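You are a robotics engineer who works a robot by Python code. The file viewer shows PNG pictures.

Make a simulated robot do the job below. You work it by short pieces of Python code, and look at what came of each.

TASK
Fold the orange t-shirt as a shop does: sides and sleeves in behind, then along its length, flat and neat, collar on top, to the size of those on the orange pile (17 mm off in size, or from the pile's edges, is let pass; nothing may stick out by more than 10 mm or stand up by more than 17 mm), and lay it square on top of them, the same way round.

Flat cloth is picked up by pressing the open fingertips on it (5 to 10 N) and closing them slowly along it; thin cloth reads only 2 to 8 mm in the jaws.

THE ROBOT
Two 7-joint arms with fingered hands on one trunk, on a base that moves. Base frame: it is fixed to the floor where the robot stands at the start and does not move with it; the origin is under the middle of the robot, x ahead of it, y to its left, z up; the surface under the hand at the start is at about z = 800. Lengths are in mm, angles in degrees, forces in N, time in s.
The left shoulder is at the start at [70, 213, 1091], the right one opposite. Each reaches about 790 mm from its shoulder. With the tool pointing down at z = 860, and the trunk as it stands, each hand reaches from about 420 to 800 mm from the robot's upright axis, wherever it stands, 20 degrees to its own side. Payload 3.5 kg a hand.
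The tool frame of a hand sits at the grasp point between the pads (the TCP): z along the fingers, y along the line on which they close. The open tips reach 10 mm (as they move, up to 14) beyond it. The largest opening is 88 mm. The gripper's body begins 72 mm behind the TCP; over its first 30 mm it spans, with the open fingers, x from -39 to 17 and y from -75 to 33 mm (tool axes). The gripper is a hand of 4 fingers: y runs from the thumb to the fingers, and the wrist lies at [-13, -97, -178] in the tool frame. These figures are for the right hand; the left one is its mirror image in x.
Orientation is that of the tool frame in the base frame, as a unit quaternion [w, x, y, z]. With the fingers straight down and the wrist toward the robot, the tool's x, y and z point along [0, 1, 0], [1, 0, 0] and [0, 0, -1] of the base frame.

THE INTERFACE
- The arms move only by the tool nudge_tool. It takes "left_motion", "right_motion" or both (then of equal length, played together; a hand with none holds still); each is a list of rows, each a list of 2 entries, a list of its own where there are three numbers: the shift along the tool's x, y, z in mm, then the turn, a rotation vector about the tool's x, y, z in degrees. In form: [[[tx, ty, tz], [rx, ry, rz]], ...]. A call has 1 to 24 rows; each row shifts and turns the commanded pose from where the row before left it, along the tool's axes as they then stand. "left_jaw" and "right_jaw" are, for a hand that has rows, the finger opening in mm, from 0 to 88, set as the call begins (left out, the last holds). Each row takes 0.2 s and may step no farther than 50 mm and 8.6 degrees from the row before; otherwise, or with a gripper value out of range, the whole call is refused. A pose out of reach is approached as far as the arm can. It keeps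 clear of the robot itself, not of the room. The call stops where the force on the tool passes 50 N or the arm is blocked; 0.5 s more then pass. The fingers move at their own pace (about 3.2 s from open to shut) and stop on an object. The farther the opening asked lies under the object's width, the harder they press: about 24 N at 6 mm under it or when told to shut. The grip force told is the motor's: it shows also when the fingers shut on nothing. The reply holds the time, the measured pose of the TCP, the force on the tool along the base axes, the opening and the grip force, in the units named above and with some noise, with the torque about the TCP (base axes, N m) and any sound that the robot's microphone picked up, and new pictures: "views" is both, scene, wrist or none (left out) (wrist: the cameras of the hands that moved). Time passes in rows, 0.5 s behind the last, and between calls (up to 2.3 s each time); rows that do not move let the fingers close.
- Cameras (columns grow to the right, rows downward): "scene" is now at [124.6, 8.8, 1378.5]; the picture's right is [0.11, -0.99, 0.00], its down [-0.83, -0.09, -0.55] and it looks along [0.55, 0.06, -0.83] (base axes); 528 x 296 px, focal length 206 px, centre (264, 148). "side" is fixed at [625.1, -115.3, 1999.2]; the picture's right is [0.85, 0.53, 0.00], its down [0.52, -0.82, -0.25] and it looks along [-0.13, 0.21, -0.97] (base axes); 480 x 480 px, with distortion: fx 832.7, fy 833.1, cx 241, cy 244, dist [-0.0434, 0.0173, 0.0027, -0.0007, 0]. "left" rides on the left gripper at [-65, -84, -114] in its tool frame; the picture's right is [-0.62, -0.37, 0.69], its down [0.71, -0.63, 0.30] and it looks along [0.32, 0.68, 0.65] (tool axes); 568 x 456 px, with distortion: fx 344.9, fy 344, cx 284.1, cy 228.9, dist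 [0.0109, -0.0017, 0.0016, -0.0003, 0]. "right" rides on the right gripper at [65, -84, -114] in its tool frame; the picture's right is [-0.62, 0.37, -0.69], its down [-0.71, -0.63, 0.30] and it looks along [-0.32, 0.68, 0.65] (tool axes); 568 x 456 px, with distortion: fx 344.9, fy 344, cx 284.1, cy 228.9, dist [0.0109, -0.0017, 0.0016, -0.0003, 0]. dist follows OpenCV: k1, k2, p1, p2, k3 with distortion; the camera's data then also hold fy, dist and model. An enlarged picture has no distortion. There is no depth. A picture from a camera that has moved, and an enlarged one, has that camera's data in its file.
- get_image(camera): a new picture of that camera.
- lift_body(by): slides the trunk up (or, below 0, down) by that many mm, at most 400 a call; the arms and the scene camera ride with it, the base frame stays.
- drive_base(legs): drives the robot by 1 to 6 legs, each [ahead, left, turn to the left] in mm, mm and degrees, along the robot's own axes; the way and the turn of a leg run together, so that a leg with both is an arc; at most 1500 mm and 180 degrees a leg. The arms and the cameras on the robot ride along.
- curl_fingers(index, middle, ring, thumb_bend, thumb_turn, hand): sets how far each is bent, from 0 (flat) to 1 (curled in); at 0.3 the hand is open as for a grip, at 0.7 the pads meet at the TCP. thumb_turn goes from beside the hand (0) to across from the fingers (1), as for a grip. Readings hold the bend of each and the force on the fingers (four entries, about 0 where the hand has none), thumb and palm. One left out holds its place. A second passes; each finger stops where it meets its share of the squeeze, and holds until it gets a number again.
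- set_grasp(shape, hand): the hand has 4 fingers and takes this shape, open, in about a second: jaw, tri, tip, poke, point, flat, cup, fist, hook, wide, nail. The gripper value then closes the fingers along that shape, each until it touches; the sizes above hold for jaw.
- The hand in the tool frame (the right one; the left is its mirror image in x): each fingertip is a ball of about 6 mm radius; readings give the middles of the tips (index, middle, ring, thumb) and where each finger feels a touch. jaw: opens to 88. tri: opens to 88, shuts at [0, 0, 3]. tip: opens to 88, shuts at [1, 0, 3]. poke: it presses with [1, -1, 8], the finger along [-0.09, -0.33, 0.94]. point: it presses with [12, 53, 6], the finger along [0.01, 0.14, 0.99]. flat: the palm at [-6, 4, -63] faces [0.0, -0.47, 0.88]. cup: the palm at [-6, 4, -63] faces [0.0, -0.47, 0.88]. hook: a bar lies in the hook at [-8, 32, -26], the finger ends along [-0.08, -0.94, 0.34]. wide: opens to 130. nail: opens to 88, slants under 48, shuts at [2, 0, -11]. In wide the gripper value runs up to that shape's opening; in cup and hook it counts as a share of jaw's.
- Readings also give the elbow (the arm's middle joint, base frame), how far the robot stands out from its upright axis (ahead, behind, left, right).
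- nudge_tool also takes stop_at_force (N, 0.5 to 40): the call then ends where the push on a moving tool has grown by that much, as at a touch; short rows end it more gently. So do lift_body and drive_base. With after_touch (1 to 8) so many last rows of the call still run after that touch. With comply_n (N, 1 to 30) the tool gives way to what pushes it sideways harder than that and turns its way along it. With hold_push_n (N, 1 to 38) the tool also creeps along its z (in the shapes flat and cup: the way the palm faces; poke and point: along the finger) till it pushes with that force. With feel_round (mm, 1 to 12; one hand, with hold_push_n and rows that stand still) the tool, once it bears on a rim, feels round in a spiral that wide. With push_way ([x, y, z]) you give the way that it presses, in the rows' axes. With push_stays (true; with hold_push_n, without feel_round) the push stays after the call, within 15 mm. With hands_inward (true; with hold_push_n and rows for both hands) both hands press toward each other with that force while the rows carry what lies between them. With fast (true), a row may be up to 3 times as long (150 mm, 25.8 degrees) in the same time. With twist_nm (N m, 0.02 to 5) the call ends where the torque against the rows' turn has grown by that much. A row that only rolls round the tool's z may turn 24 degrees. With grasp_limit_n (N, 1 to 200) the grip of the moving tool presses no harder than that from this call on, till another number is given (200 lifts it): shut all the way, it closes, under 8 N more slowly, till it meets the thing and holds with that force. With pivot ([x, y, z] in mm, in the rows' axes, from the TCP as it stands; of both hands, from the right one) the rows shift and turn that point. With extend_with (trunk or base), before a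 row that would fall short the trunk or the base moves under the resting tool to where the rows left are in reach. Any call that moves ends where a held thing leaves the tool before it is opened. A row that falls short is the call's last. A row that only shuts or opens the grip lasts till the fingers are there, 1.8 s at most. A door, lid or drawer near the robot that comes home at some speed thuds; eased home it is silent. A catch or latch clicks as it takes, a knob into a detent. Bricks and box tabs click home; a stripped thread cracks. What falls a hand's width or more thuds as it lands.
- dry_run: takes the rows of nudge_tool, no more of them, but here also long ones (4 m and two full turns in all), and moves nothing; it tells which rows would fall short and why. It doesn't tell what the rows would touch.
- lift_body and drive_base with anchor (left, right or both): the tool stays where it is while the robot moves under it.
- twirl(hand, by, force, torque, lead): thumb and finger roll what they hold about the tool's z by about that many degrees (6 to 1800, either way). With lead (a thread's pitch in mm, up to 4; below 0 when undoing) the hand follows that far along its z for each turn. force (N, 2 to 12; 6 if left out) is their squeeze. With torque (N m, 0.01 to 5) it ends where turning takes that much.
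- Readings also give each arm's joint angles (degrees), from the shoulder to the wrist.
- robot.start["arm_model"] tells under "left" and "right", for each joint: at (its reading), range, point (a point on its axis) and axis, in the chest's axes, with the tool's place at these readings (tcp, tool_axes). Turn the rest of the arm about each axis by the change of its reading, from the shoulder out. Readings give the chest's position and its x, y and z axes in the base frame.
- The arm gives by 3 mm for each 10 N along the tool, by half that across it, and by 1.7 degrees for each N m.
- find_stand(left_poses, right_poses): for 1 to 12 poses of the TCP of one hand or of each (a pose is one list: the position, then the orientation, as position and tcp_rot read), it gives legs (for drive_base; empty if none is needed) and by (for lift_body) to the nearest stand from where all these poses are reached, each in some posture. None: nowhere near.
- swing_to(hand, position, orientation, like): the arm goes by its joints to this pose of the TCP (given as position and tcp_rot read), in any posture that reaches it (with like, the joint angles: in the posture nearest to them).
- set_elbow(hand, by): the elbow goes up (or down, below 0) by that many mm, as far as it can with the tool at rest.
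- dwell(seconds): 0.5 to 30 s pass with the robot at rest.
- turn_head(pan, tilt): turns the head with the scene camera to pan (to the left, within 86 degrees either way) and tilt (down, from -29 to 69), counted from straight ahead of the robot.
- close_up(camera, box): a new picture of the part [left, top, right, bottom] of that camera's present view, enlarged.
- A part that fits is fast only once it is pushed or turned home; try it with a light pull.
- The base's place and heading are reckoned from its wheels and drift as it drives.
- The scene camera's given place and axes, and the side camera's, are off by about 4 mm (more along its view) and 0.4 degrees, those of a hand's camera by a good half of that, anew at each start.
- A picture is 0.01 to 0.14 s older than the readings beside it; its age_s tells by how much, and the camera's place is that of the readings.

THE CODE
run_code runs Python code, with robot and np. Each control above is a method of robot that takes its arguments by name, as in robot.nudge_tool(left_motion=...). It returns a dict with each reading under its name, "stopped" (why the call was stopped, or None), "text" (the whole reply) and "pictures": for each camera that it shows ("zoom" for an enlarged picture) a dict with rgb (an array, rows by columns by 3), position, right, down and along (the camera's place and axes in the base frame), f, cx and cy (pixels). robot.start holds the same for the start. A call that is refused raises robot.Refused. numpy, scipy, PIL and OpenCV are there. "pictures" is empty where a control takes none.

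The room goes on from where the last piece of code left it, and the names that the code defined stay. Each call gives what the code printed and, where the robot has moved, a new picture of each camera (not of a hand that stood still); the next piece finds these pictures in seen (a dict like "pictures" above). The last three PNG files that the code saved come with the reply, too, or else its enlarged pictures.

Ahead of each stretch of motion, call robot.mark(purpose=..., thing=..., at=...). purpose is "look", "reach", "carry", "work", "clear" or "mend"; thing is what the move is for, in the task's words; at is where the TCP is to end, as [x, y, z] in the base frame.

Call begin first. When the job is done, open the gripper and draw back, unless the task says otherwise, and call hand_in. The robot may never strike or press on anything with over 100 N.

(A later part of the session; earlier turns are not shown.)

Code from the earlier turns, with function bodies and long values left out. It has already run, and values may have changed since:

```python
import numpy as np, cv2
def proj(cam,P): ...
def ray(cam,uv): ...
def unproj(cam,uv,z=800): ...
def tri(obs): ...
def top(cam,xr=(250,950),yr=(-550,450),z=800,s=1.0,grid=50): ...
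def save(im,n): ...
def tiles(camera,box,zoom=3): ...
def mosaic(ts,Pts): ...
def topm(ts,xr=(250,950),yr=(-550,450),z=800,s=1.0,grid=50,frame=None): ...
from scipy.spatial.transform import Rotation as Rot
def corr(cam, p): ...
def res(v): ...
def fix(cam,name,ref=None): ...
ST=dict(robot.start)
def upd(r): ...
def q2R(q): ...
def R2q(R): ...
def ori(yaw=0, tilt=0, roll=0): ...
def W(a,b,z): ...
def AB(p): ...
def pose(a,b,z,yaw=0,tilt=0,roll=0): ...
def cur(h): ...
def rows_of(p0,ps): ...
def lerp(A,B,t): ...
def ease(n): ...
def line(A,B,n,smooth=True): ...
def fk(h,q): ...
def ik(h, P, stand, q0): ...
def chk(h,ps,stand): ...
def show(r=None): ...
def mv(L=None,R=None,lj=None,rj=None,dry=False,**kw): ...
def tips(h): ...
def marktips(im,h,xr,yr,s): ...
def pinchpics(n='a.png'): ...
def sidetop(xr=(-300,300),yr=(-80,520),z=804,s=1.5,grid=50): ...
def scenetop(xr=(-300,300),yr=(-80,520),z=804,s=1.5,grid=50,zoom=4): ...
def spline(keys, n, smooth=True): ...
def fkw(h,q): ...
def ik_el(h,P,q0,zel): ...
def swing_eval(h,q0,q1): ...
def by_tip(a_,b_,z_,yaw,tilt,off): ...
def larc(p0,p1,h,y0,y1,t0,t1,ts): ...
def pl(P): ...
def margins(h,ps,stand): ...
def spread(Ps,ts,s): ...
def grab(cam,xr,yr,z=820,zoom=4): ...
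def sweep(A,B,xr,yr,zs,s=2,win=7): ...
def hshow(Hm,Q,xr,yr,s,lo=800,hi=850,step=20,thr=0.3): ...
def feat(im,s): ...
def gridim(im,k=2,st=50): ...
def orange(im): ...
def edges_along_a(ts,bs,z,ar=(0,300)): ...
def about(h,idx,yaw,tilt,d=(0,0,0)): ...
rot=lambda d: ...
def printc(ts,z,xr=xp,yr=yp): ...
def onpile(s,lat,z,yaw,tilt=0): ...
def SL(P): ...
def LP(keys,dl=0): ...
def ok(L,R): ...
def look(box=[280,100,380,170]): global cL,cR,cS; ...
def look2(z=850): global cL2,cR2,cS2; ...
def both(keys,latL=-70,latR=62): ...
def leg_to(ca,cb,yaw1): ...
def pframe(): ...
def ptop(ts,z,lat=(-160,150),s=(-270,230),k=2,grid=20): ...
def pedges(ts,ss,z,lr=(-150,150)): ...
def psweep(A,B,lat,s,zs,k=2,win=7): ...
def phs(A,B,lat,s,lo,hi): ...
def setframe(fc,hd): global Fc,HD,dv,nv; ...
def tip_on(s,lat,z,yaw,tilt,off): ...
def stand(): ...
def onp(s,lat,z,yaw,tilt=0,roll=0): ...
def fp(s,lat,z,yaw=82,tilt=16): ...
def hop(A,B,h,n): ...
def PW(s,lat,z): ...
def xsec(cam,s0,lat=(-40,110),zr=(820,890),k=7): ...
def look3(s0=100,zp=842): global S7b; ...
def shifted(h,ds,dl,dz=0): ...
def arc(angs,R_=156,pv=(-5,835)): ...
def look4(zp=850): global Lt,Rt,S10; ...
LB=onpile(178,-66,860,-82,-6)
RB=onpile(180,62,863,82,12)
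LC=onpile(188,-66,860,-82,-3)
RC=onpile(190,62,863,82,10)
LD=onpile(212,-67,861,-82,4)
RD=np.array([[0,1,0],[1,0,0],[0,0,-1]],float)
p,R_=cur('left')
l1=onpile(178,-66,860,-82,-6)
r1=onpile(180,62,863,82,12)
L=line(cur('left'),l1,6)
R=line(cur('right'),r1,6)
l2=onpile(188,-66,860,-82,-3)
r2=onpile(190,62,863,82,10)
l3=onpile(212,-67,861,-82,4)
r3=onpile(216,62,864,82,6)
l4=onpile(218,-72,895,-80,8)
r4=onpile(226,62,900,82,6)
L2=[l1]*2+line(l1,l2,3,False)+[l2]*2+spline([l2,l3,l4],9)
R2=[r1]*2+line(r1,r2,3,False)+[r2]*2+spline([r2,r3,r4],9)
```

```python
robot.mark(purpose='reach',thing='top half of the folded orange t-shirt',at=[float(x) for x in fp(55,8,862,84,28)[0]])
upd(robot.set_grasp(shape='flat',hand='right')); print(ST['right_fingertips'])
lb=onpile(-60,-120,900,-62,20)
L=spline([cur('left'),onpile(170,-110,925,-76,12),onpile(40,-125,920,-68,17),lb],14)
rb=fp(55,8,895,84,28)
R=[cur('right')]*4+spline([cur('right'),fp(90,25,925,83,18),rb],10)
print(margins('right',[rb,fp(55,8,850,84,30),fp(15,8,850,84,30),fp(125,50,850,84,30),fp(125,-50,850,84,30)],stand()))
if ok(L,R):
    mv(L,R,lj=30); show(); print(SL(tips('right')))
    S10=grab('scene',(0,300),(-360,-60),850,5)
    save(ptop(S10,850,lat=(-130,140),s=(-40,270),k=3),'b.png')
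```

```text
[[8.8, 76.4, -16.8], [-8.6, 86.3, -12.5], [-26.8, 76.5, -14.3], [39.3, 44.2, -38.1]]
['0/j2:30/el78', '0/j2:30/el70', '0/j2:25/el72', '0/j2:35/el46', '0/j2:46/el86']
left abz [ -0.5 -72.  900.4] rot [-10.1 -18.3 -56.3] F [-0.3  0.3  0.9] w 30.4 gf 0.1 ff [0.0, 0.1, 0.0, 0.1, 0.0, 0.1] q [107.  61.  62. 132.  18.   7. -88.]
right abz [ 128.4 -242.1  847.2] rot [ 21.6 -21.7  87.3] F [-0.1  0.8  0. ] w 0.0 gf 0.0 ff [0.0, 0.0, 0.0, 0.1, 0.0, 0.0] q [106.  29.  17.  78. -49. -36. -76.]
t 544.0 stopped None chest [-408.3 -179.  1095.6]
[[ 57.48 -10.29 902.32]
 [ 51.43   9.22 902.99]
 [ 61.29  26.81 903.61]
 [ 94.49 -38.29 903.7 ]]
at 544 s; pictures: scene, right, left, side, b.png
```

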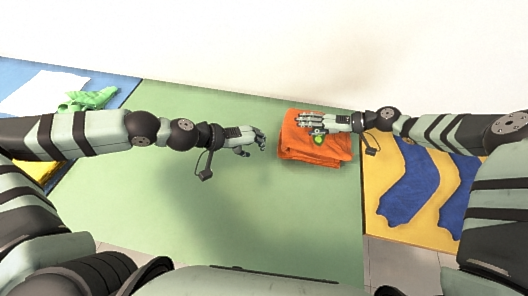

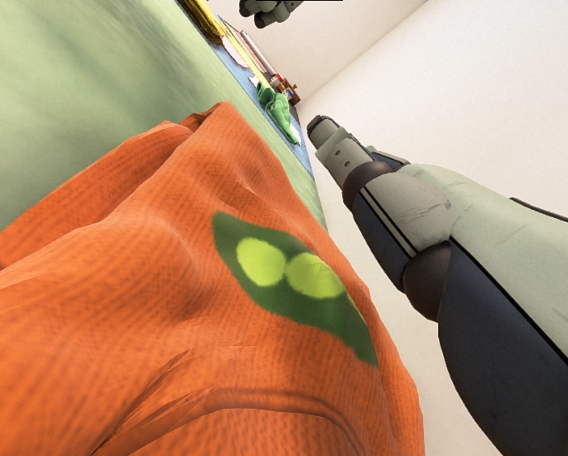

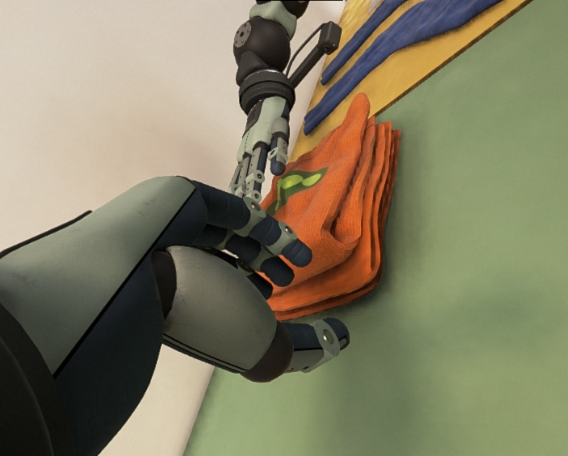

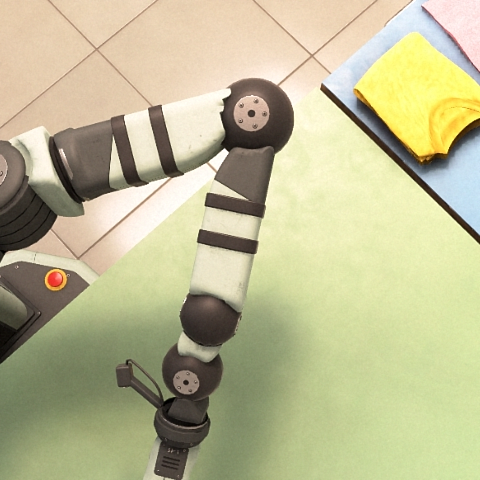

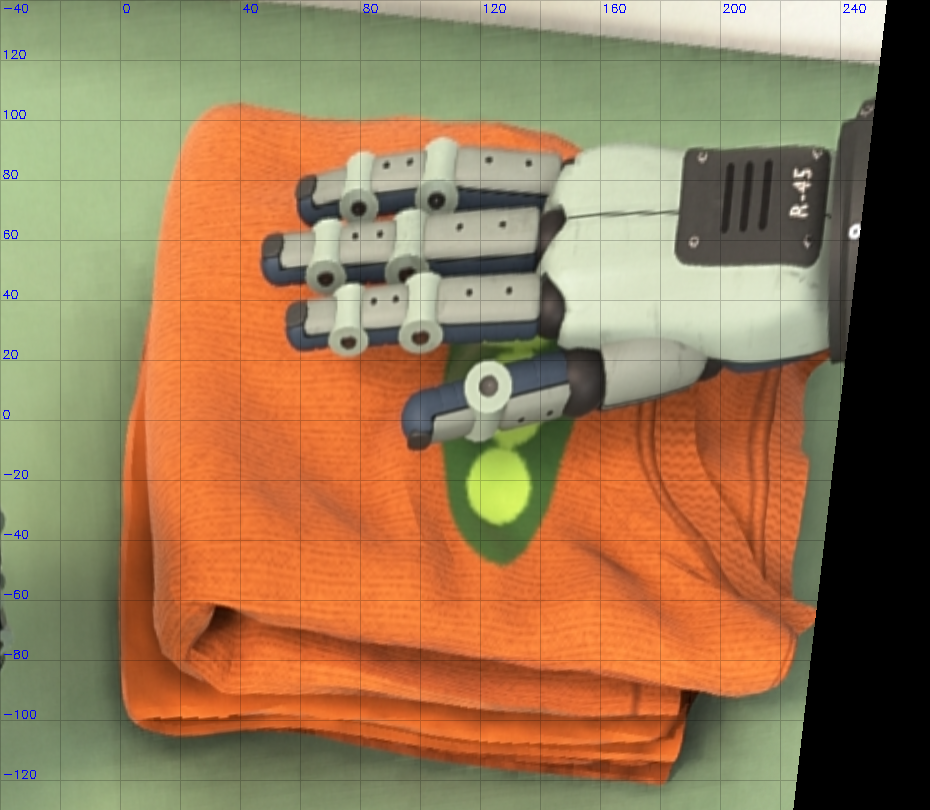

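```python
offM=[-8.6,86.3,-12.5]
def fq(s,lat,z,yaw=86,tilt=24): return tip_on(s,lat,z,yaw,tilt,offM)
def ysec(cam,lat0,sr=(-30,260),zr=(795,900),k=3.5):
    ss=np.linspace(sr[0],sr[1],int((sr[1]-sr[0])*k)); zz=np.linspace(zr[1],zr[0],int((zr[1]-zr[0])*k))
    SS,ZZ=np.meshgrid(ss,zz); O=PW(0,lat0,0); el=PW(1,lat0,0)-O
    P=O+SS[...,None]*el+ZZ[...,None]*np.array([0,0,1.])
    d=P-np.array(cam['position']); x=d@np.array(cam['right']); y=d@np.array(cam['down']); w=d@np.array(cam['along'])
    u=(cam['cx']+cam['f']*x/w).astype(np.float32); v=(cam['cy']+cam['f']*y/w).astype(np.float32)
    im=cv2.remap(np.ascontiguousarray(cam['rgb']),u,v,cv2.INTER_CUBIC); ov=im.copy()
    for l in range(int(np.ceil(sr[0]/20))*20,sr[1],20):
        c=int((l-sr[0])*k); cv2.line(ov,(c,0),(c,im.shape[0]),(0,0,0),1); cv2.putText(ov,str(l),(c+2,12),0,0.4,(0,0,255),1)
    for z in range(int(np.ceil(zr[0]/10))*10,zr[1],10):
        r_=int((zr[1]-z)*k); cv2.line(ov,(0,r_),(im.shape[1],r_),(0,0,0),1); cv2.putText(ov,str(z),(2,r_-2),0,0.4,(0,0,255),1)
    return cv2.addWeighted(im,0.6,ov,0.4,0)
A=cur('right'); B=fq(66,12,880); C=fq(66,12,845)
robot.mark(purpose='work',thing='top half of the folded orange t-shirt',at=[float(x) for x in fq(38,12,855)[0]])
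mv(None,line(A,B,4)+[B]); show()
mv(None,line(cur('right'),C,8,False),stop_at_force=2.0); show(); print(SL(tips('right')))
cl=fix(robot.close_up(camera='left',box=[190,60,440,330])['pictures']['zoom'],'left'); print(SL(np.array(cl['position'])))
save(ysec(cl,-85),'a.png')
S10=grab('scene',(0,300),(-360,-60),850,5)
save(ptop(S10,850,lat=(-130,140),s=(-40,270),k=3),'b.png')
```

```text
left abz [ -0.5 -72.  900.4] rot [-10.  -18.3 -56.3] F [-0.3 -0.1  0.7] w 30.4 gf 0.0 ff [0.1, 0.1, 0.0, 0.1, 0.0, 0.0] q [107.  61.  62. 132.  18.   7. -88.]
right abz [ 135.2 -259.7  832.9] rot [ 18.8 -19.1  89.5] F [0.  0.6 0. ] w 0.0 gf 0.1 ff [0.0, 0.0, 0.0, 0.0, 0.0, 0.0] q [105.  28.  16.  73. -48. -40. -76.]
t 545.4 stopped None chest [-408.3 -179.  1095.6]
left abz [ -0.5 -72.  900.4] rot [-10.  -18.3 -56.3] F [-0.3  0.   0.8] w 30.4 gf 0.0 ff [0.0, 0.0, 0.0, 0.1, 0.1, 0.0] q [107.  61.  62. 132.  18.   7. -88.]
right abz [ 135.2 -259.5  799.2] rot [ 19.2 -18.6  89.4] F [0.1 0.8 1.3] w 0.0 gf 0.0 ff [0.0, 0.0, 0.0, 0.0, 0.0, 0.0] q [ 98.  28.  18.  68. -49. -40. -77.]
t 547.5 stopped None chest [-408.4 -179.  1095.7]
[[ 73.73  -7.19 851.27]
 [ 65.11  11.78 850.96]
 [ 74.76  30.63 851.48]
 [109.76 -33.46 854.17]]
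[-135.34 -234.21  983.52]
at 548 s; pictures: scene, right, side, a.png, b.png
```

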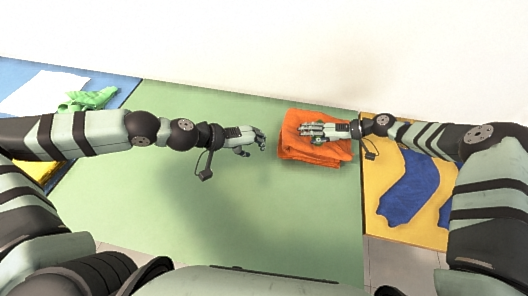

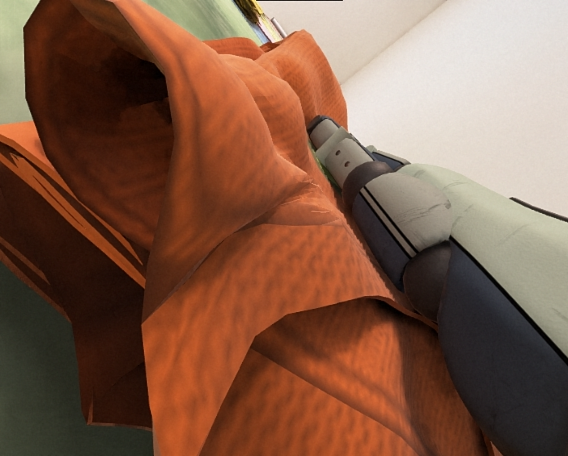

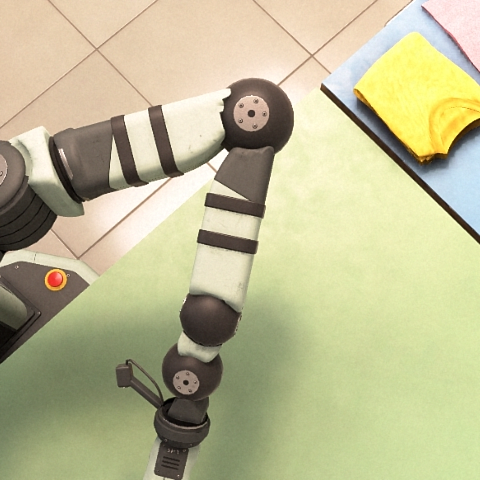

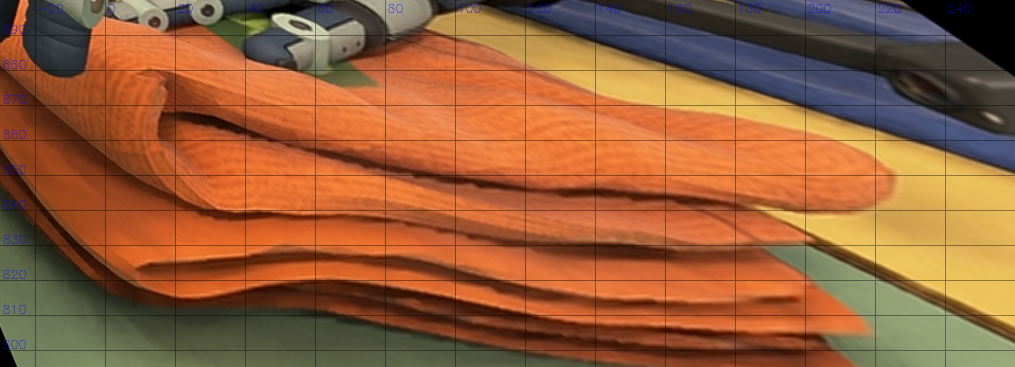

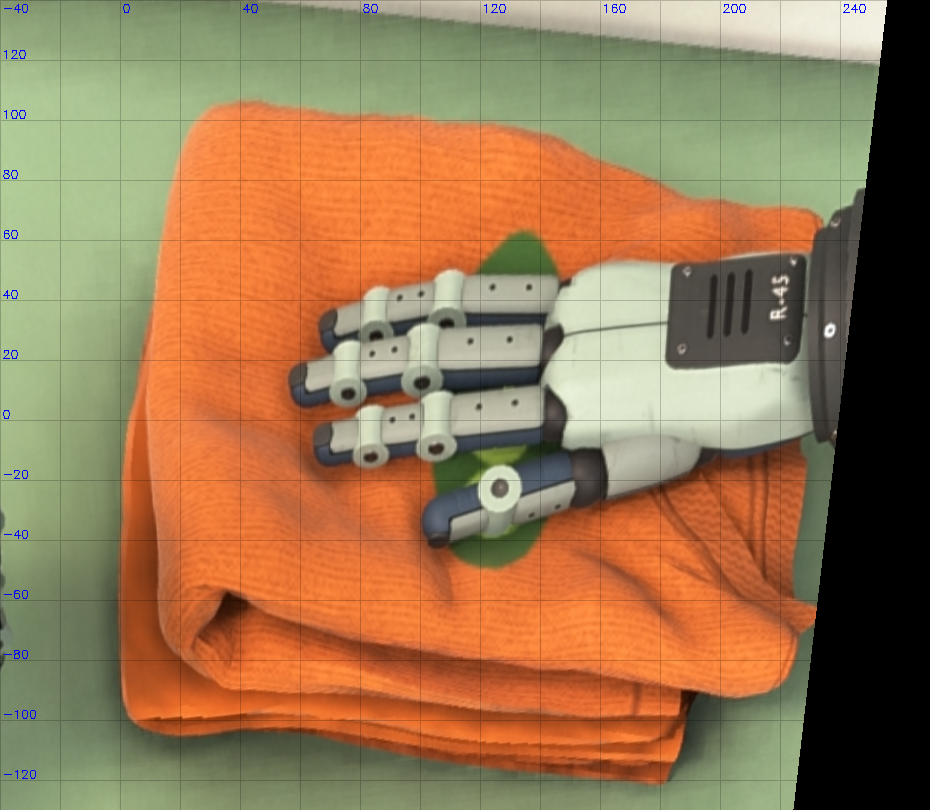

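```python
A=cur('right'); B=fq(65,12,848.5); C=fq(48,9,848.5,88,24)
mv(None,[B]+line(B,C,6,False)+[C]*2); show(); print(SL(tips('right')),ST.get('right_mean force'))
cl=fix(robot.close_up(camera='left',box=[190,60,440,330])['pictures']['zoom'],'left')
save(ysec(cl,-85),'a.png')
S10=grab('scene',(0,300),(-360,-60),850,5)
save(ptop(S10,850,lat=(-130,140),s=(-40,270),k=3),'b.png')
```

```text
left abz [ -0.5 -71.9 900.4] rot [-10.  -18.3 -56.3] F [-0.5  0.2  0.7] w 30.4 gf 0.1 ff [0.1, 0.1, 0.1, 0.0, 0.0, 0.0] q [107.  61.  62. 132.  18.   7. -88.]
right abz [ 133.3 -241.7  802.3] rot [ 20.  -18.5  91.4] F [0.  0.3 0.8] w 80.6 gf 0.0 ff [0.1, 0.1, 0.0, 0.0, 0.0, 0.0] q [ 98.  26.  19.  67. -49. -41. -76.]
t 549.9 stopped None chest [-408.3 -179.  1095.7]
[[ 55.21  -9.81 854.96]
 [ 48.74   9.6  849.96]
 [ 56.04  28.08 854.85]
 [ 93.43 -34.65 857.51]] [0.01, 0.21, 0.59]
at 551 s; pictures: scene, right, side, a.png, b.png
```

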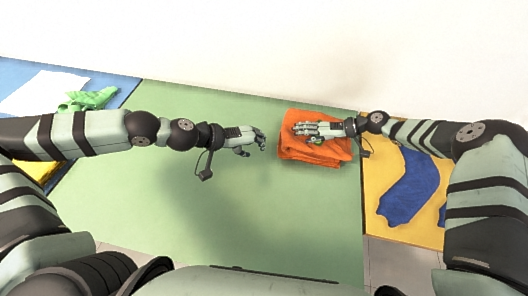

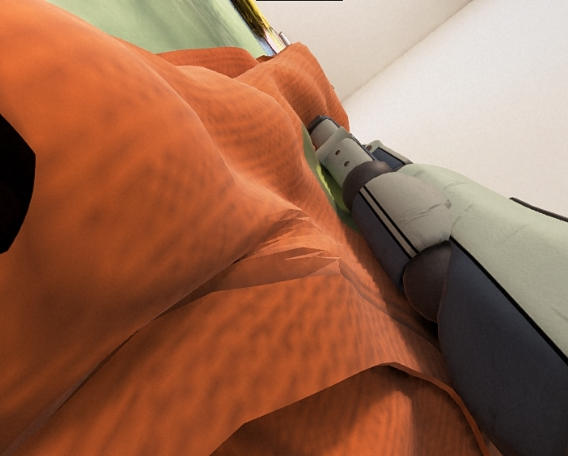

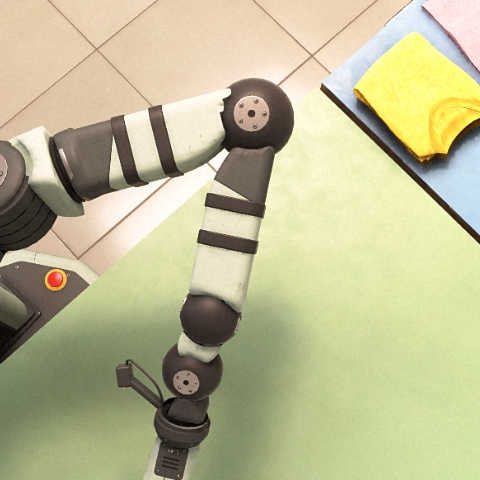

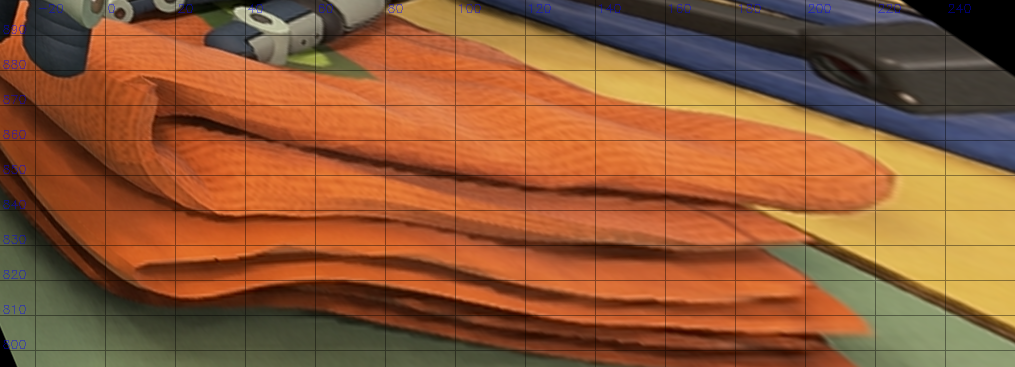

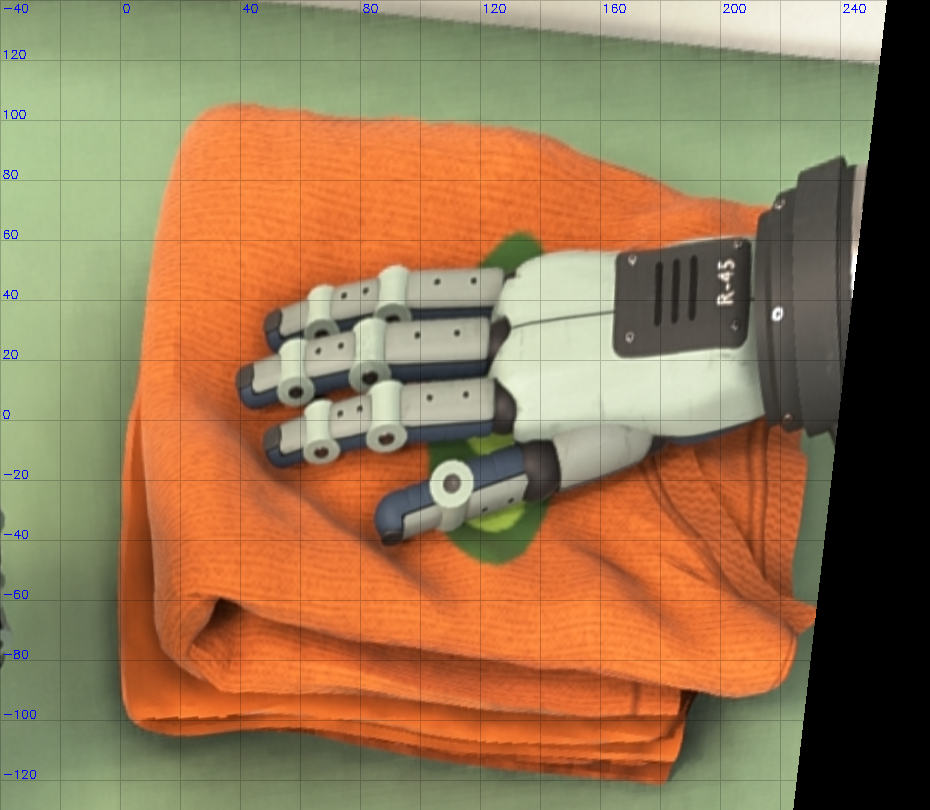

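```python
A=cur('right'); B=fq(52,10,849,88,18); C=fq(52,10,834,88,18)
mv(None,line(A,B,3)+[B]); show()
mv(None,line(cur('right'),C,6,False),stop_at_force=3.0); show(); print(SL(tips('right')))
A=cur('right'); B=shifted('right',-13,-1)
mv(None,line(A,B,6,False)+[B]*2); show(); print(SL(tips('right')),ST.get('right_mean force'))
cl=fix(robot.close_up(camera='left',box=[190,60,440,330])['pictures']['zoom'],'left')
save(ysec(cl,-85),'a.png')
S10=grab('scene',(0,300),(-360,-60),850,5)
save(ptop(S10,850,lat=(-130,140),s=(-40,270),k=3),'b.png')
```

```text
left abz [ -0.7 -71.6 900.4] rot [-10.1 -18.3 -56.3] F [-0.2  0.1  0.9] w 30.4 gf 0.1 ff [0.0, 0.0, 0.0, 0.0, 0.0, 0.0] q [107.  61.  62. 132.  18.   7. -88.]
right abz [ 135.5 -250.4  810.4] rot [ 14.3 -13.7  92.2] F [0.2 0.6 0.4] w 80.6 gf 0.1 ff [0.0, 0.0, 0.0, 0.0, 0.0, 0.0] q [105.  23.  14.  72. -45. -39. -77.]
t 551.5 stopped None chest [-408.5 -178.6 1095.6]
left abz [ -0.6 -71.9 900.4] rot [-10.1 -18.3 -56.3] F [-0.3  0.1  0.8] w 30.4 gf 0.0 ff [0.1, 0.0, 0.1, 0.0, 0.0, 0.0] q [107.  61.  62. 132.  18.   7. -88.]
right abz [ 134.7 -250.4  798.2] rot [ 14.9 -14.   92.2] F [0.1 0.4 1.2] w 80.6 gf 0.1 ff [0.0, 0.0, 0.1, 0.1, 0.1, 0.1] q [102.  23.  14.  70. -46. -39. -77.]
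t 553.5 stopped stopped in row 6 (right hand): the force on the tool changed by as much as was asked; the commanded pose now lies on the row's line, as far along as the tool got chest [-408.4 -178.9 1095.6]
[[ 59.59  -9.49 843.3 ]
 [ 51.1   10.51 841.99]
 [ 58.67  27.56 844.31]
 [ 95.52 -34.42 851.61]]
left abz [ -0.5 -71.9 900.4] rot [-10.  -18.3 -56.3] F [-0.5  0.3  0.6] w 30.4 gf 0.1 ff [0.0, 0.0, 0.1, 0.1, 0.0, 0.1] q [107.  61.  62. 132.  18.   7. -88.]
right abz [ 133.3 -238.3  797.1] rot [ 14.8 -14.1  92.1] F [ 0.2 -0.1  0.9] w 0.0 gf 0.0 ff [0.0, 0.1, 0.0, 0.1, 0.0, 0.0] q [102.  22.  15.  71. -45. -37. -77.]
t 555.7 stopped None chest [-408.3 -179.  1095.6]
[[ 47.46  -9.79 842.19]
 [ 38.18   9.66 840.03]
 [ 46.59  28.66 842.03]
 [ 85.14 -34.79 849.55]] [0.24, -0.37, 0.92]
at 556 s; pictures: scene, right, side, a.png, b.png
```

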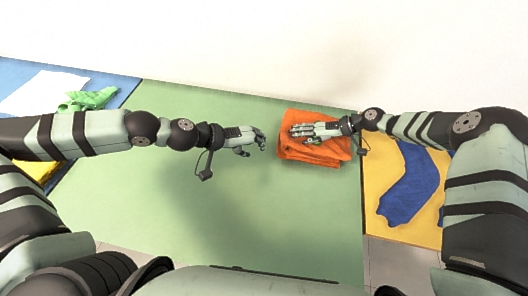

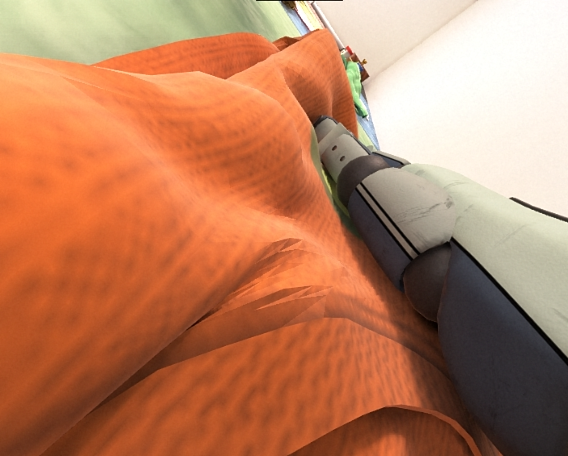

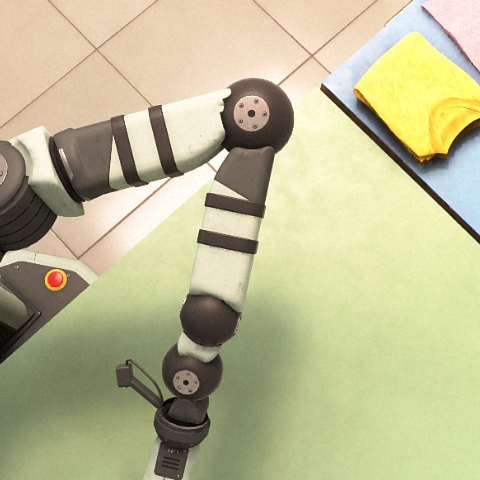

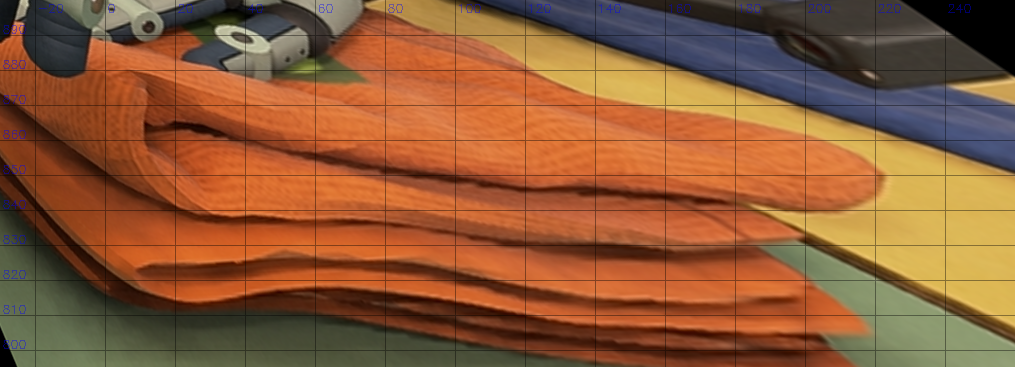

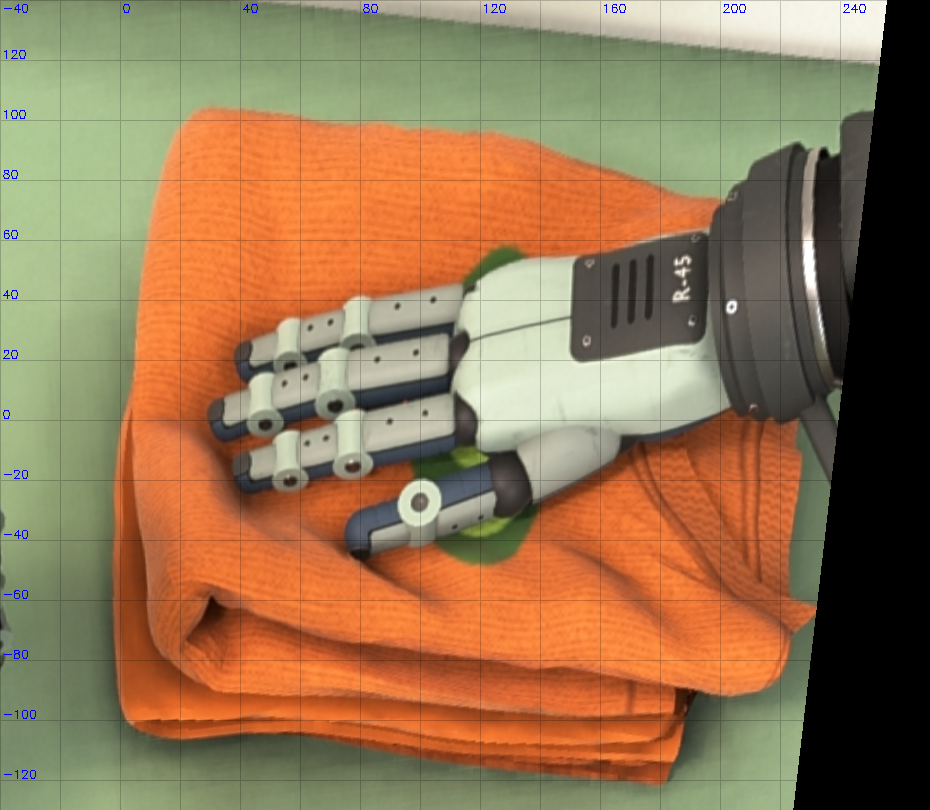

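```python
A=cur('right'); B=fq(60,25,905,86,14)
robot.mark(purpose='reach',thing='top half of the folded orange t-shirt',at=[float(x) for x in onpile(85,54,850,84,6)[0]])
mv(None,spline([A,fq(42,12,865,88,18),B],6)); print(SL(cur('right')[0]))
A=cur('right'); B=onpile(120,45,915,84,10)
mv(None,line(A,B,5))
upd(robot.set_grasp(shape='jaw',hand='right'))
lb=onpile(66,-54,885,-82,5); rb=onpile(88,55,885,84,6)
L=spline([cur('left'),onpile(10,-85,905,-73,12),lb],14); R=line(cur('right'),rb,14)
if ok(L,R):
    mv(L,R,lj=13,rj=13); show()
    S10=grab('scene',(0,300),(-375,-60),850,5)
    save(ptop(S10,850,lat=(-130,140),s=(-40,270),k=3),'b.png')
```

```text
[138.99  10.65 872.5 ]
left abz [  77.5 -192.1  884.8] rot [ -3.5  -3.9 -77. ] F [-0.5 -0.2  0.7] w 12.7 gf 0.0 ff [0.1, 0.0, 0.0, 0.0, 0.0, 0.0] q [107.  20.  66.  94.  27. -17. -86.]
right abz [ 187.8 -204.9  885.2] rot [ 4.6 -4.8 88.9] F [ 0.2  0.1 -0.1] w 12.7 gf 0.0 ff [0.0, 0.0, 0.0, 0.0, 0.1, 0.0] q [114.  12.  16.  63. -35. -44. -62.]
t 563.1 stopped None chest [-407.3 -179.6 1096. ]
at 563 s; pictures: scene, right, left, side, b.png
```

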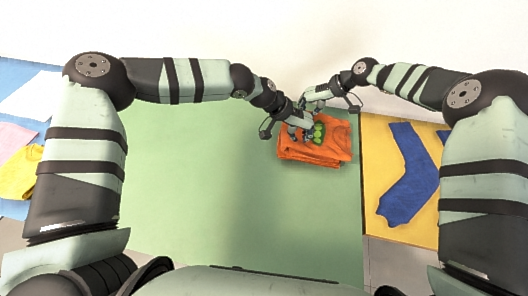

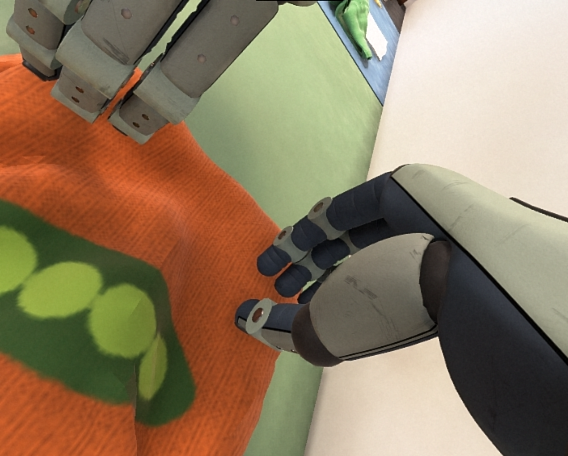

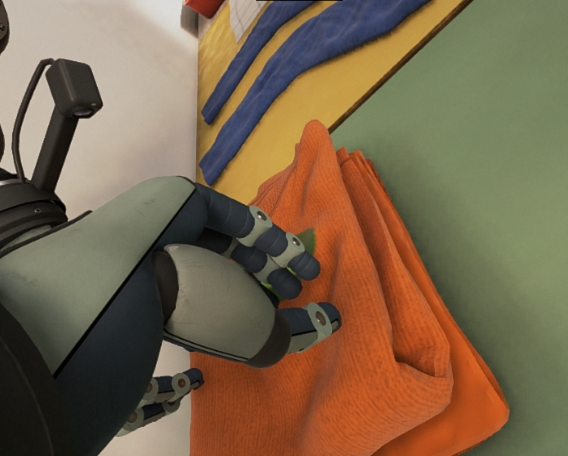

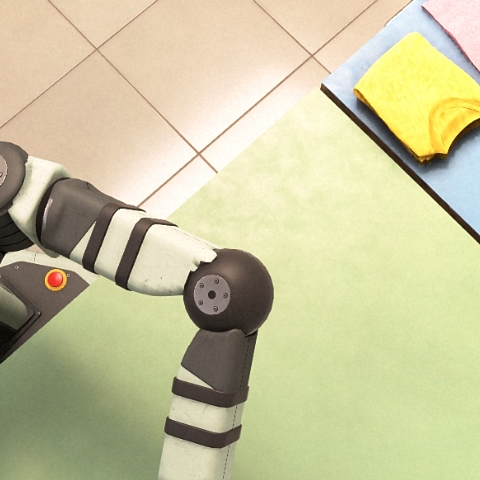

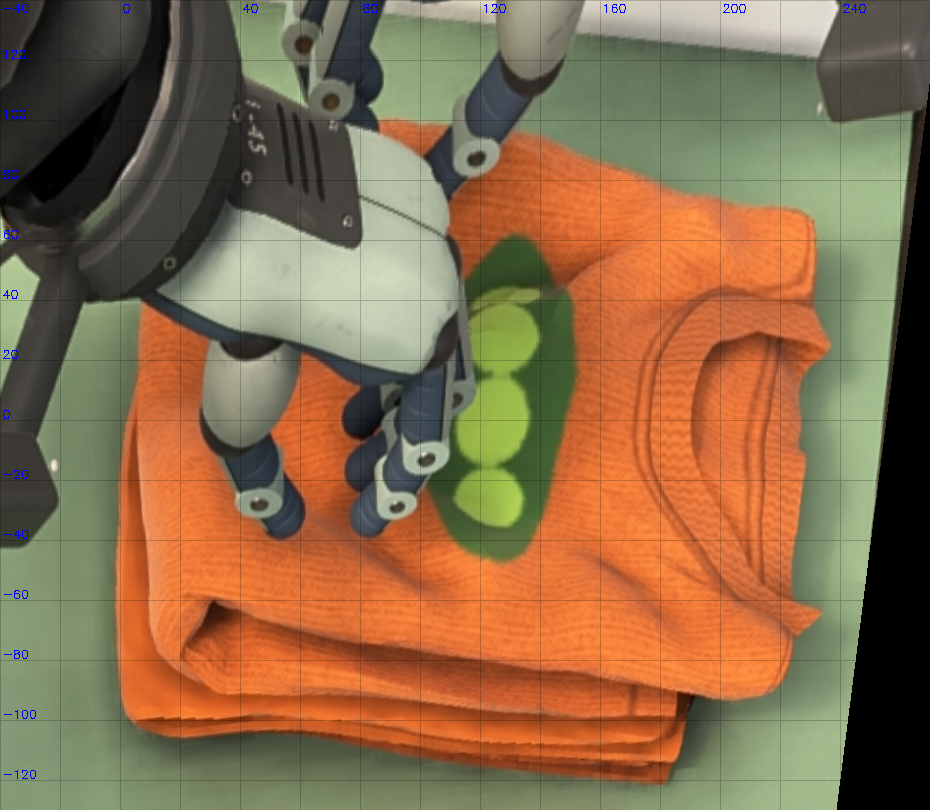

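```python
lb=onpile(66,-54,840,-82,4); rb=onpile(88,55,843,84,4)
robot.mark(purpose='work',thing='top half of the folded orange t-shirt',at=[float(x) for x in onpile(46,-55,838,-82,4)[0]])
mv(line(cur('left'),lb,7)+[lb]*2,line(cur('right'),rb,7)+[rb]*2); show()
z=[[[0,0,0],[0,0,0]]]
upd(robot.nudge_tool(left_motion=z*5,right_motion=z*5,hold_push_n=2.5)); show()
A=cur('left'); B=shifted('left',-11,-1); Ar=cur('right'); Br=shifted('right',-15,0)
mv(line(A,B,6,False)+[B],line(Ar,Br,6,False)+[Br],hold_push_n=2.5); show()
S10=grab('scene',(0,300),(-375,-60),850,5)
save(ptop(S10,850,lat=(-130,140),s=(-40,270),k=3),'b.png')
```

```text
left abz [  77.5 -191.   840.8] rot [ -2.8  -3.8 -77. ] F [-0.8 -0.5  2.5] w 12.9 gf 0.1 ff [0.0, 0.0, 0.1, 0.0, 0.1, 0.0] q [103.  18.  62.  92.  24. -14. -89.]
right abz [ 187.5 -203.5  843.6] rot [ 2.8 -3.3 89. ] F [0.2 0.3 2.1] w 12.7 gf 0.2 ff [0.1, 0.0, 0.0, 0.0, 0.1, 0.0] q [109.   9.  14.  61. -34. -41. -64.]
t 564.9 stopped None chest [-408.4 -179.5 1096. ]
left abz [  77.3 -191.5  840.6] rot [ -2.8  -3.8 -77. ] F [-0.8 -0.3  2. ] w 12.3 gf 0.1 ff [0.0, 0.0, 0.0, 0.0, 0.0, 0.0] q [103.  18.  62.  92.  24. -14. -89.]
right abz [ 188.  -203.5  843.2] rot [ 2.8 -3.3 89. ] F [0.  0.2 2. ] w 14.6 gf 0.1 ff [0.0, 0.1, 0.0, 0.0, 0.1, 0.1] q [109.   9.  14.  61. -34. -42. -64.]
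t 566.5 stopped None chest [-408.3 -179.5 1096. ]
left abz [  74.8 -181.2  839.3] rot [ -2.8  -3.8 -77. ] F [-0.1 -0.4  1.8] w 10.4 gf 1.4 ff [0.1, 0.1, 0.0, 0.0, 0.0, 0.0] q [103.  20.  62.  94.  23. -14. -90.]
right abz [ 186.1 -188.6  843. ] rot [ 2.8 -3.3 89. ] F [ 0.5 -1.1  1.9] w 13.4 gf 0.0 ff [0.0, 0.0, 0.1, 0.1, 0.1, 0.0] q [109.   8.  15.  61. -33. -41. -64.]
t 568.6 stopped None chest [-408.2 -179.9 1096. ]
at 569 s; pictures: scene, right, left, side, b.png
```

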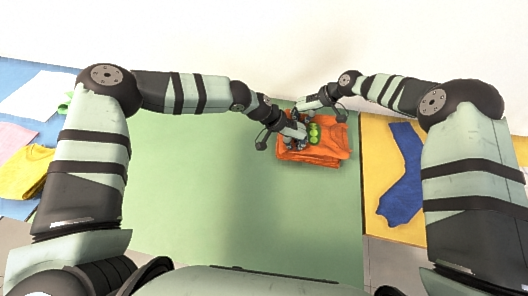

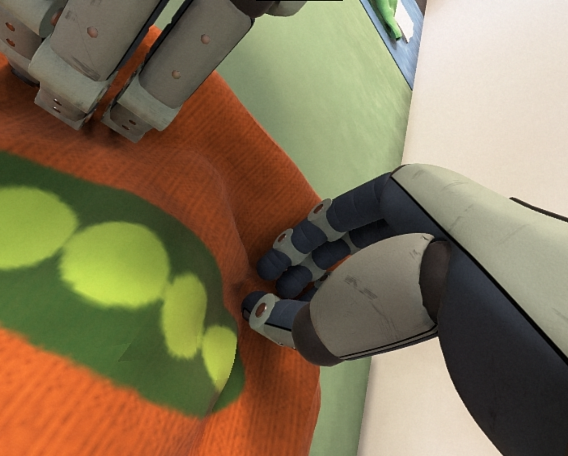

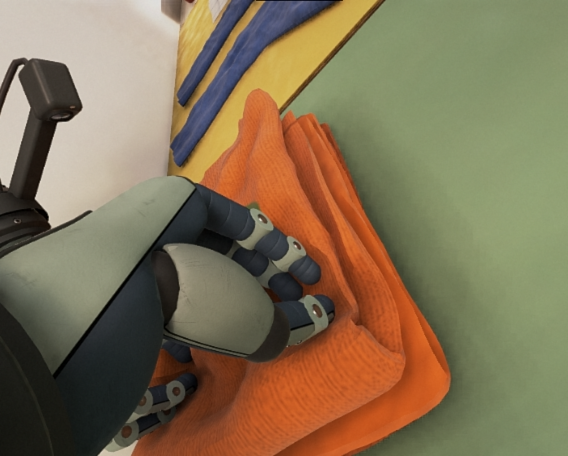

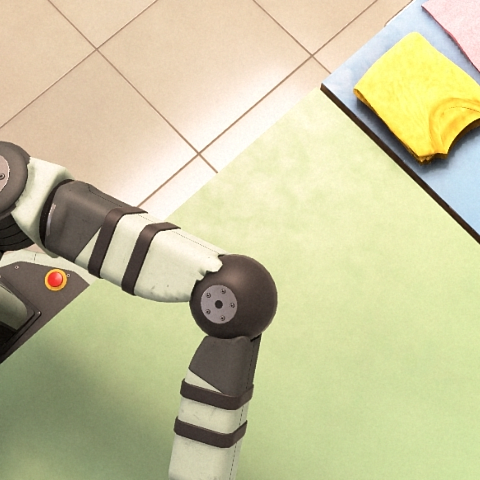

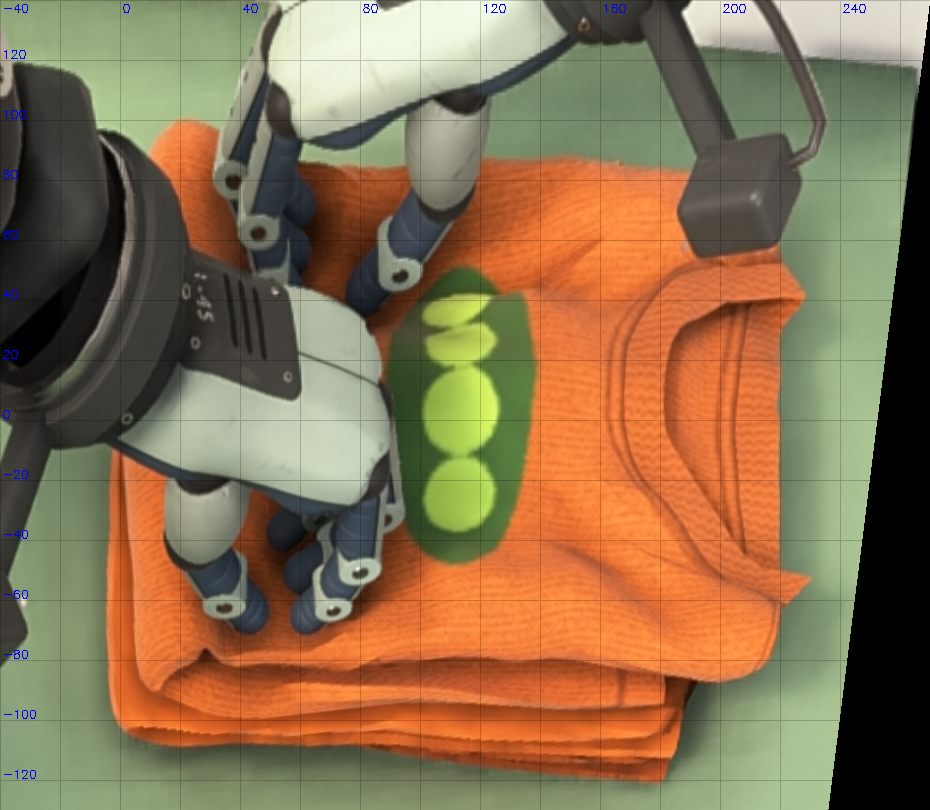

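```python
A=cur('left'); B=shifted('left',-11,-1); Ar=cur('right'); Br=shifted('right',-12,0)
mv(line(A,B,6,False)+[B],line(Ar,Br,6,False)+[Br],hold_push_n=2.5); show()
robot.mark(purpose='clear',thing='folded orange t-shirt',at=[float(x) for x in onpile(-70,-90,910,-70,12)[0]])
A=cur('left'); Ar=cur('right')
L=spline([A,shifted('left',0,0,30),onpile(-10,-70,900,-76,10),onpile(-75,-95,905,-66,14)],12)
R=spline([Ar,shifted('right',0,0,30),onpile(110,45,915,84,8),onpile(165,35,950,84,8)],12)
if ok(L,R): mv(L,R); show()
S10=grab('scene',(0,300),(-375,-60),850,5)
save(ptop(S10,850,lat=(-130,140),s=(-40,270),k=3),'b.png')
Rt=[fix(t,'right') for t in tiles('right',[0,0,400,456],2)]
Lt=[fix(t,'left') for t in tiles('left',[170,40,480,400],2)]
save(np.hstack([ptop(Lt,850,lat=(-130,140),s=(-40,250),k=2),ptop(Rt,850,lat=(-130,140),s=(-40,250),k=2)]),'c.png')
```

```text
left abz [  73.3 -170.3  838.3] rot [ -2.8  -3.8 -77. ] F [-0.2 -1.1  2.8] w 9.2 gf 0.6 ff [0.0, 0.0, 0.1, 0.0, 0.0, 0.0] q [104.  22.  61.  95.  23. -14. -91.]
right abz [ 185.2 -176.4  842.3] rot [ 2.8 -3.3 89. ] F [ 0.1 -1.1  1.9] w 7.8 gf 0.1 ff [0.0, 0.0, 0.0, 0.0, 0.0, 0.0] q [108.   6.  15.  60. -32. -40. -63.]
t 572.1 stopped None chest [-408.3 -179.8 1096. ]
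left abz [ 23.4 -54.5 904.9] rot [ -7.3 -12.5 -60.7] F [-0.2 -0.5  0.4] w 13.5 gf 0.1 ff [0.1, 0.0, 0.1, 0.1, 0.0, 0.0] q [114.  56.  59. 123.  23.  -4. -87.]
right abz [ 174.8 -282.   949.1] rot [ 6.4 -6.2 88.7] F [ 0.1  0.2 -0.3] w 15.4 gf 0.1 ff [0.1, 0.1, 0.0, 0.0, 0.0, 0.0] q [124.  22.  11.  69. -40. -52. -62.]
t 575.2 stopped None chest [-408.5 -179.3 1095. ]
at 575 s; pictures: scene, right, left, side, b.png, c.png
```

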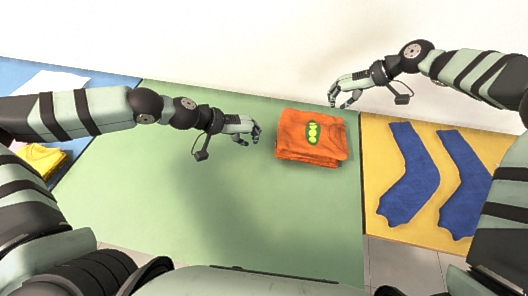

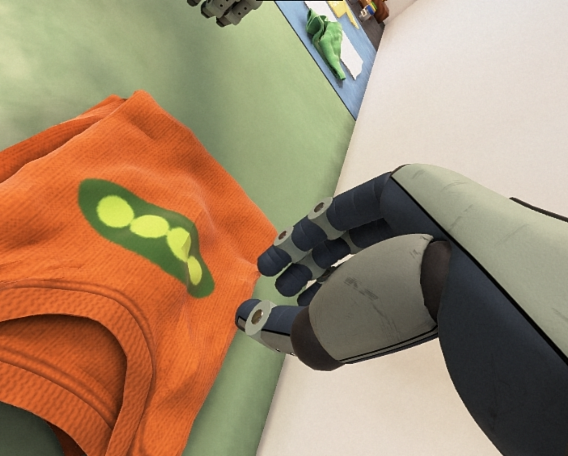

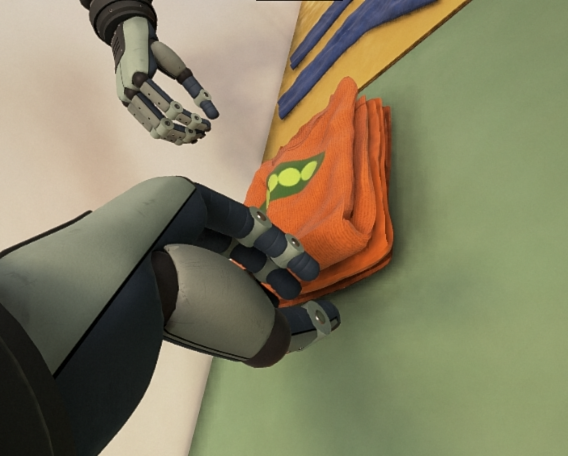

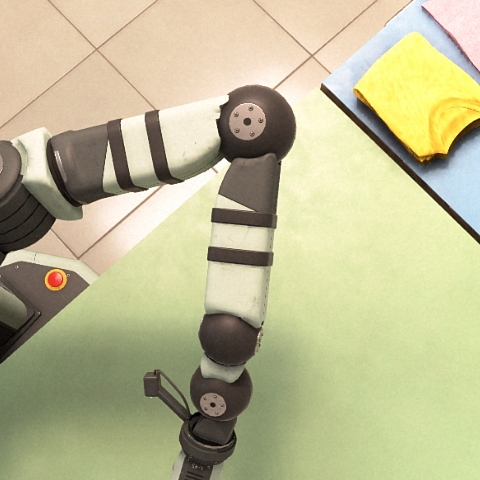

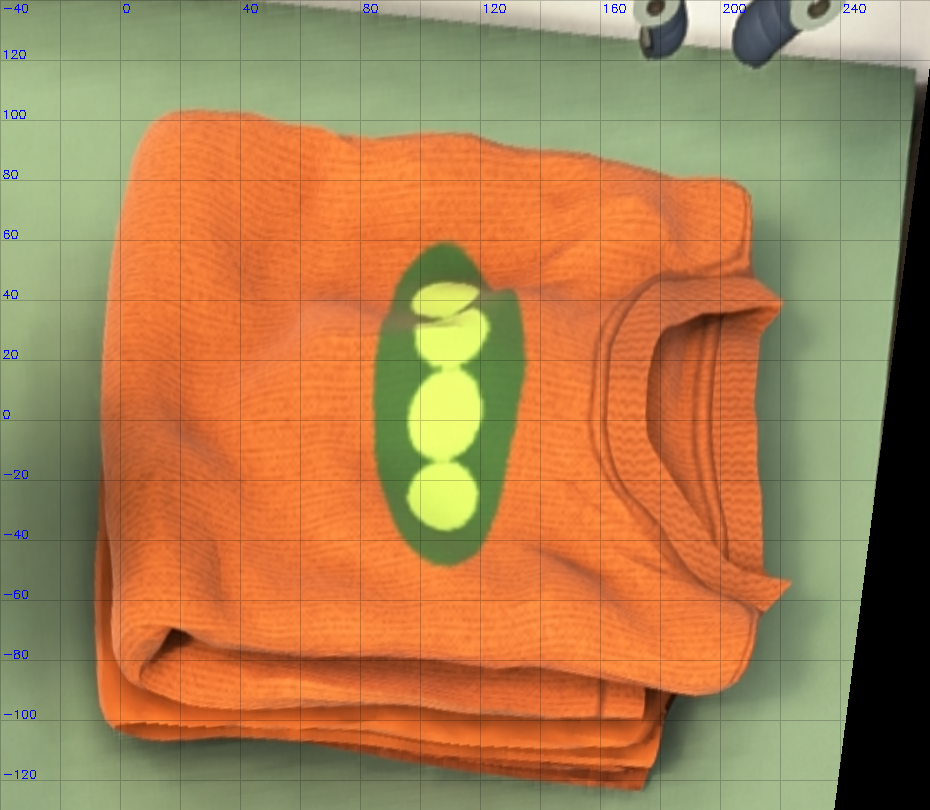

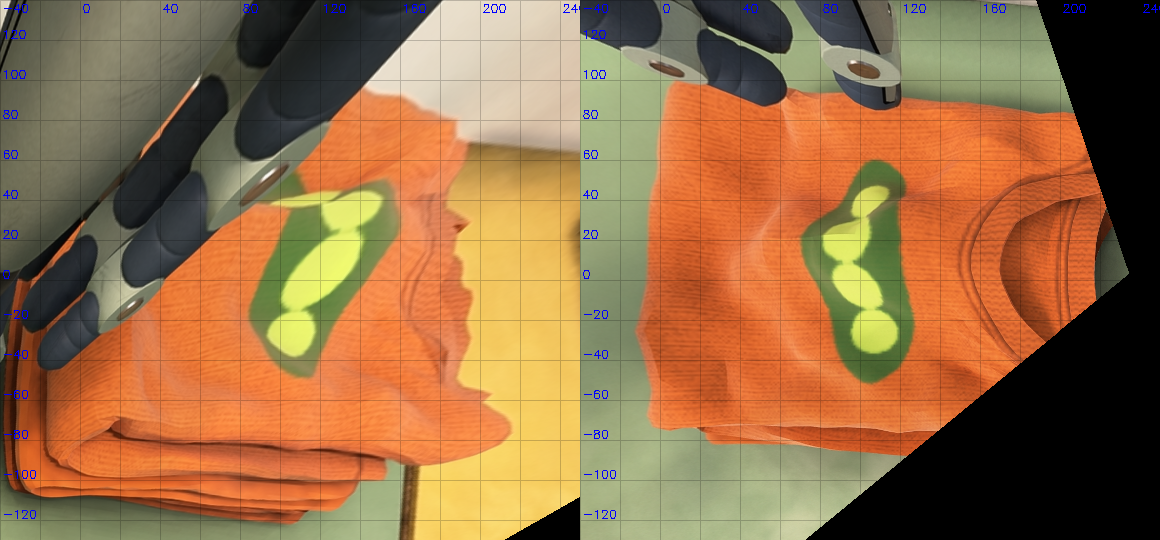

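```python
save(phs(S10,Rt,(-110,110),(-30,240),825,880),'a.png')
save(phs(S10,Lt,(-110,110),(-30,240),825,880),'b.png')
cl=fix(robot.close_up(camera='left',box=[200,60,450,330])['pictures']['zoom'],'left'); print(SL(np.array(cl['position'])))
save(ysec(cl,-85),'c.png')
```

```text
[-149.4  -200.05 1000.01]
at 575 s; pictures: a.png, b.png, c.png
```

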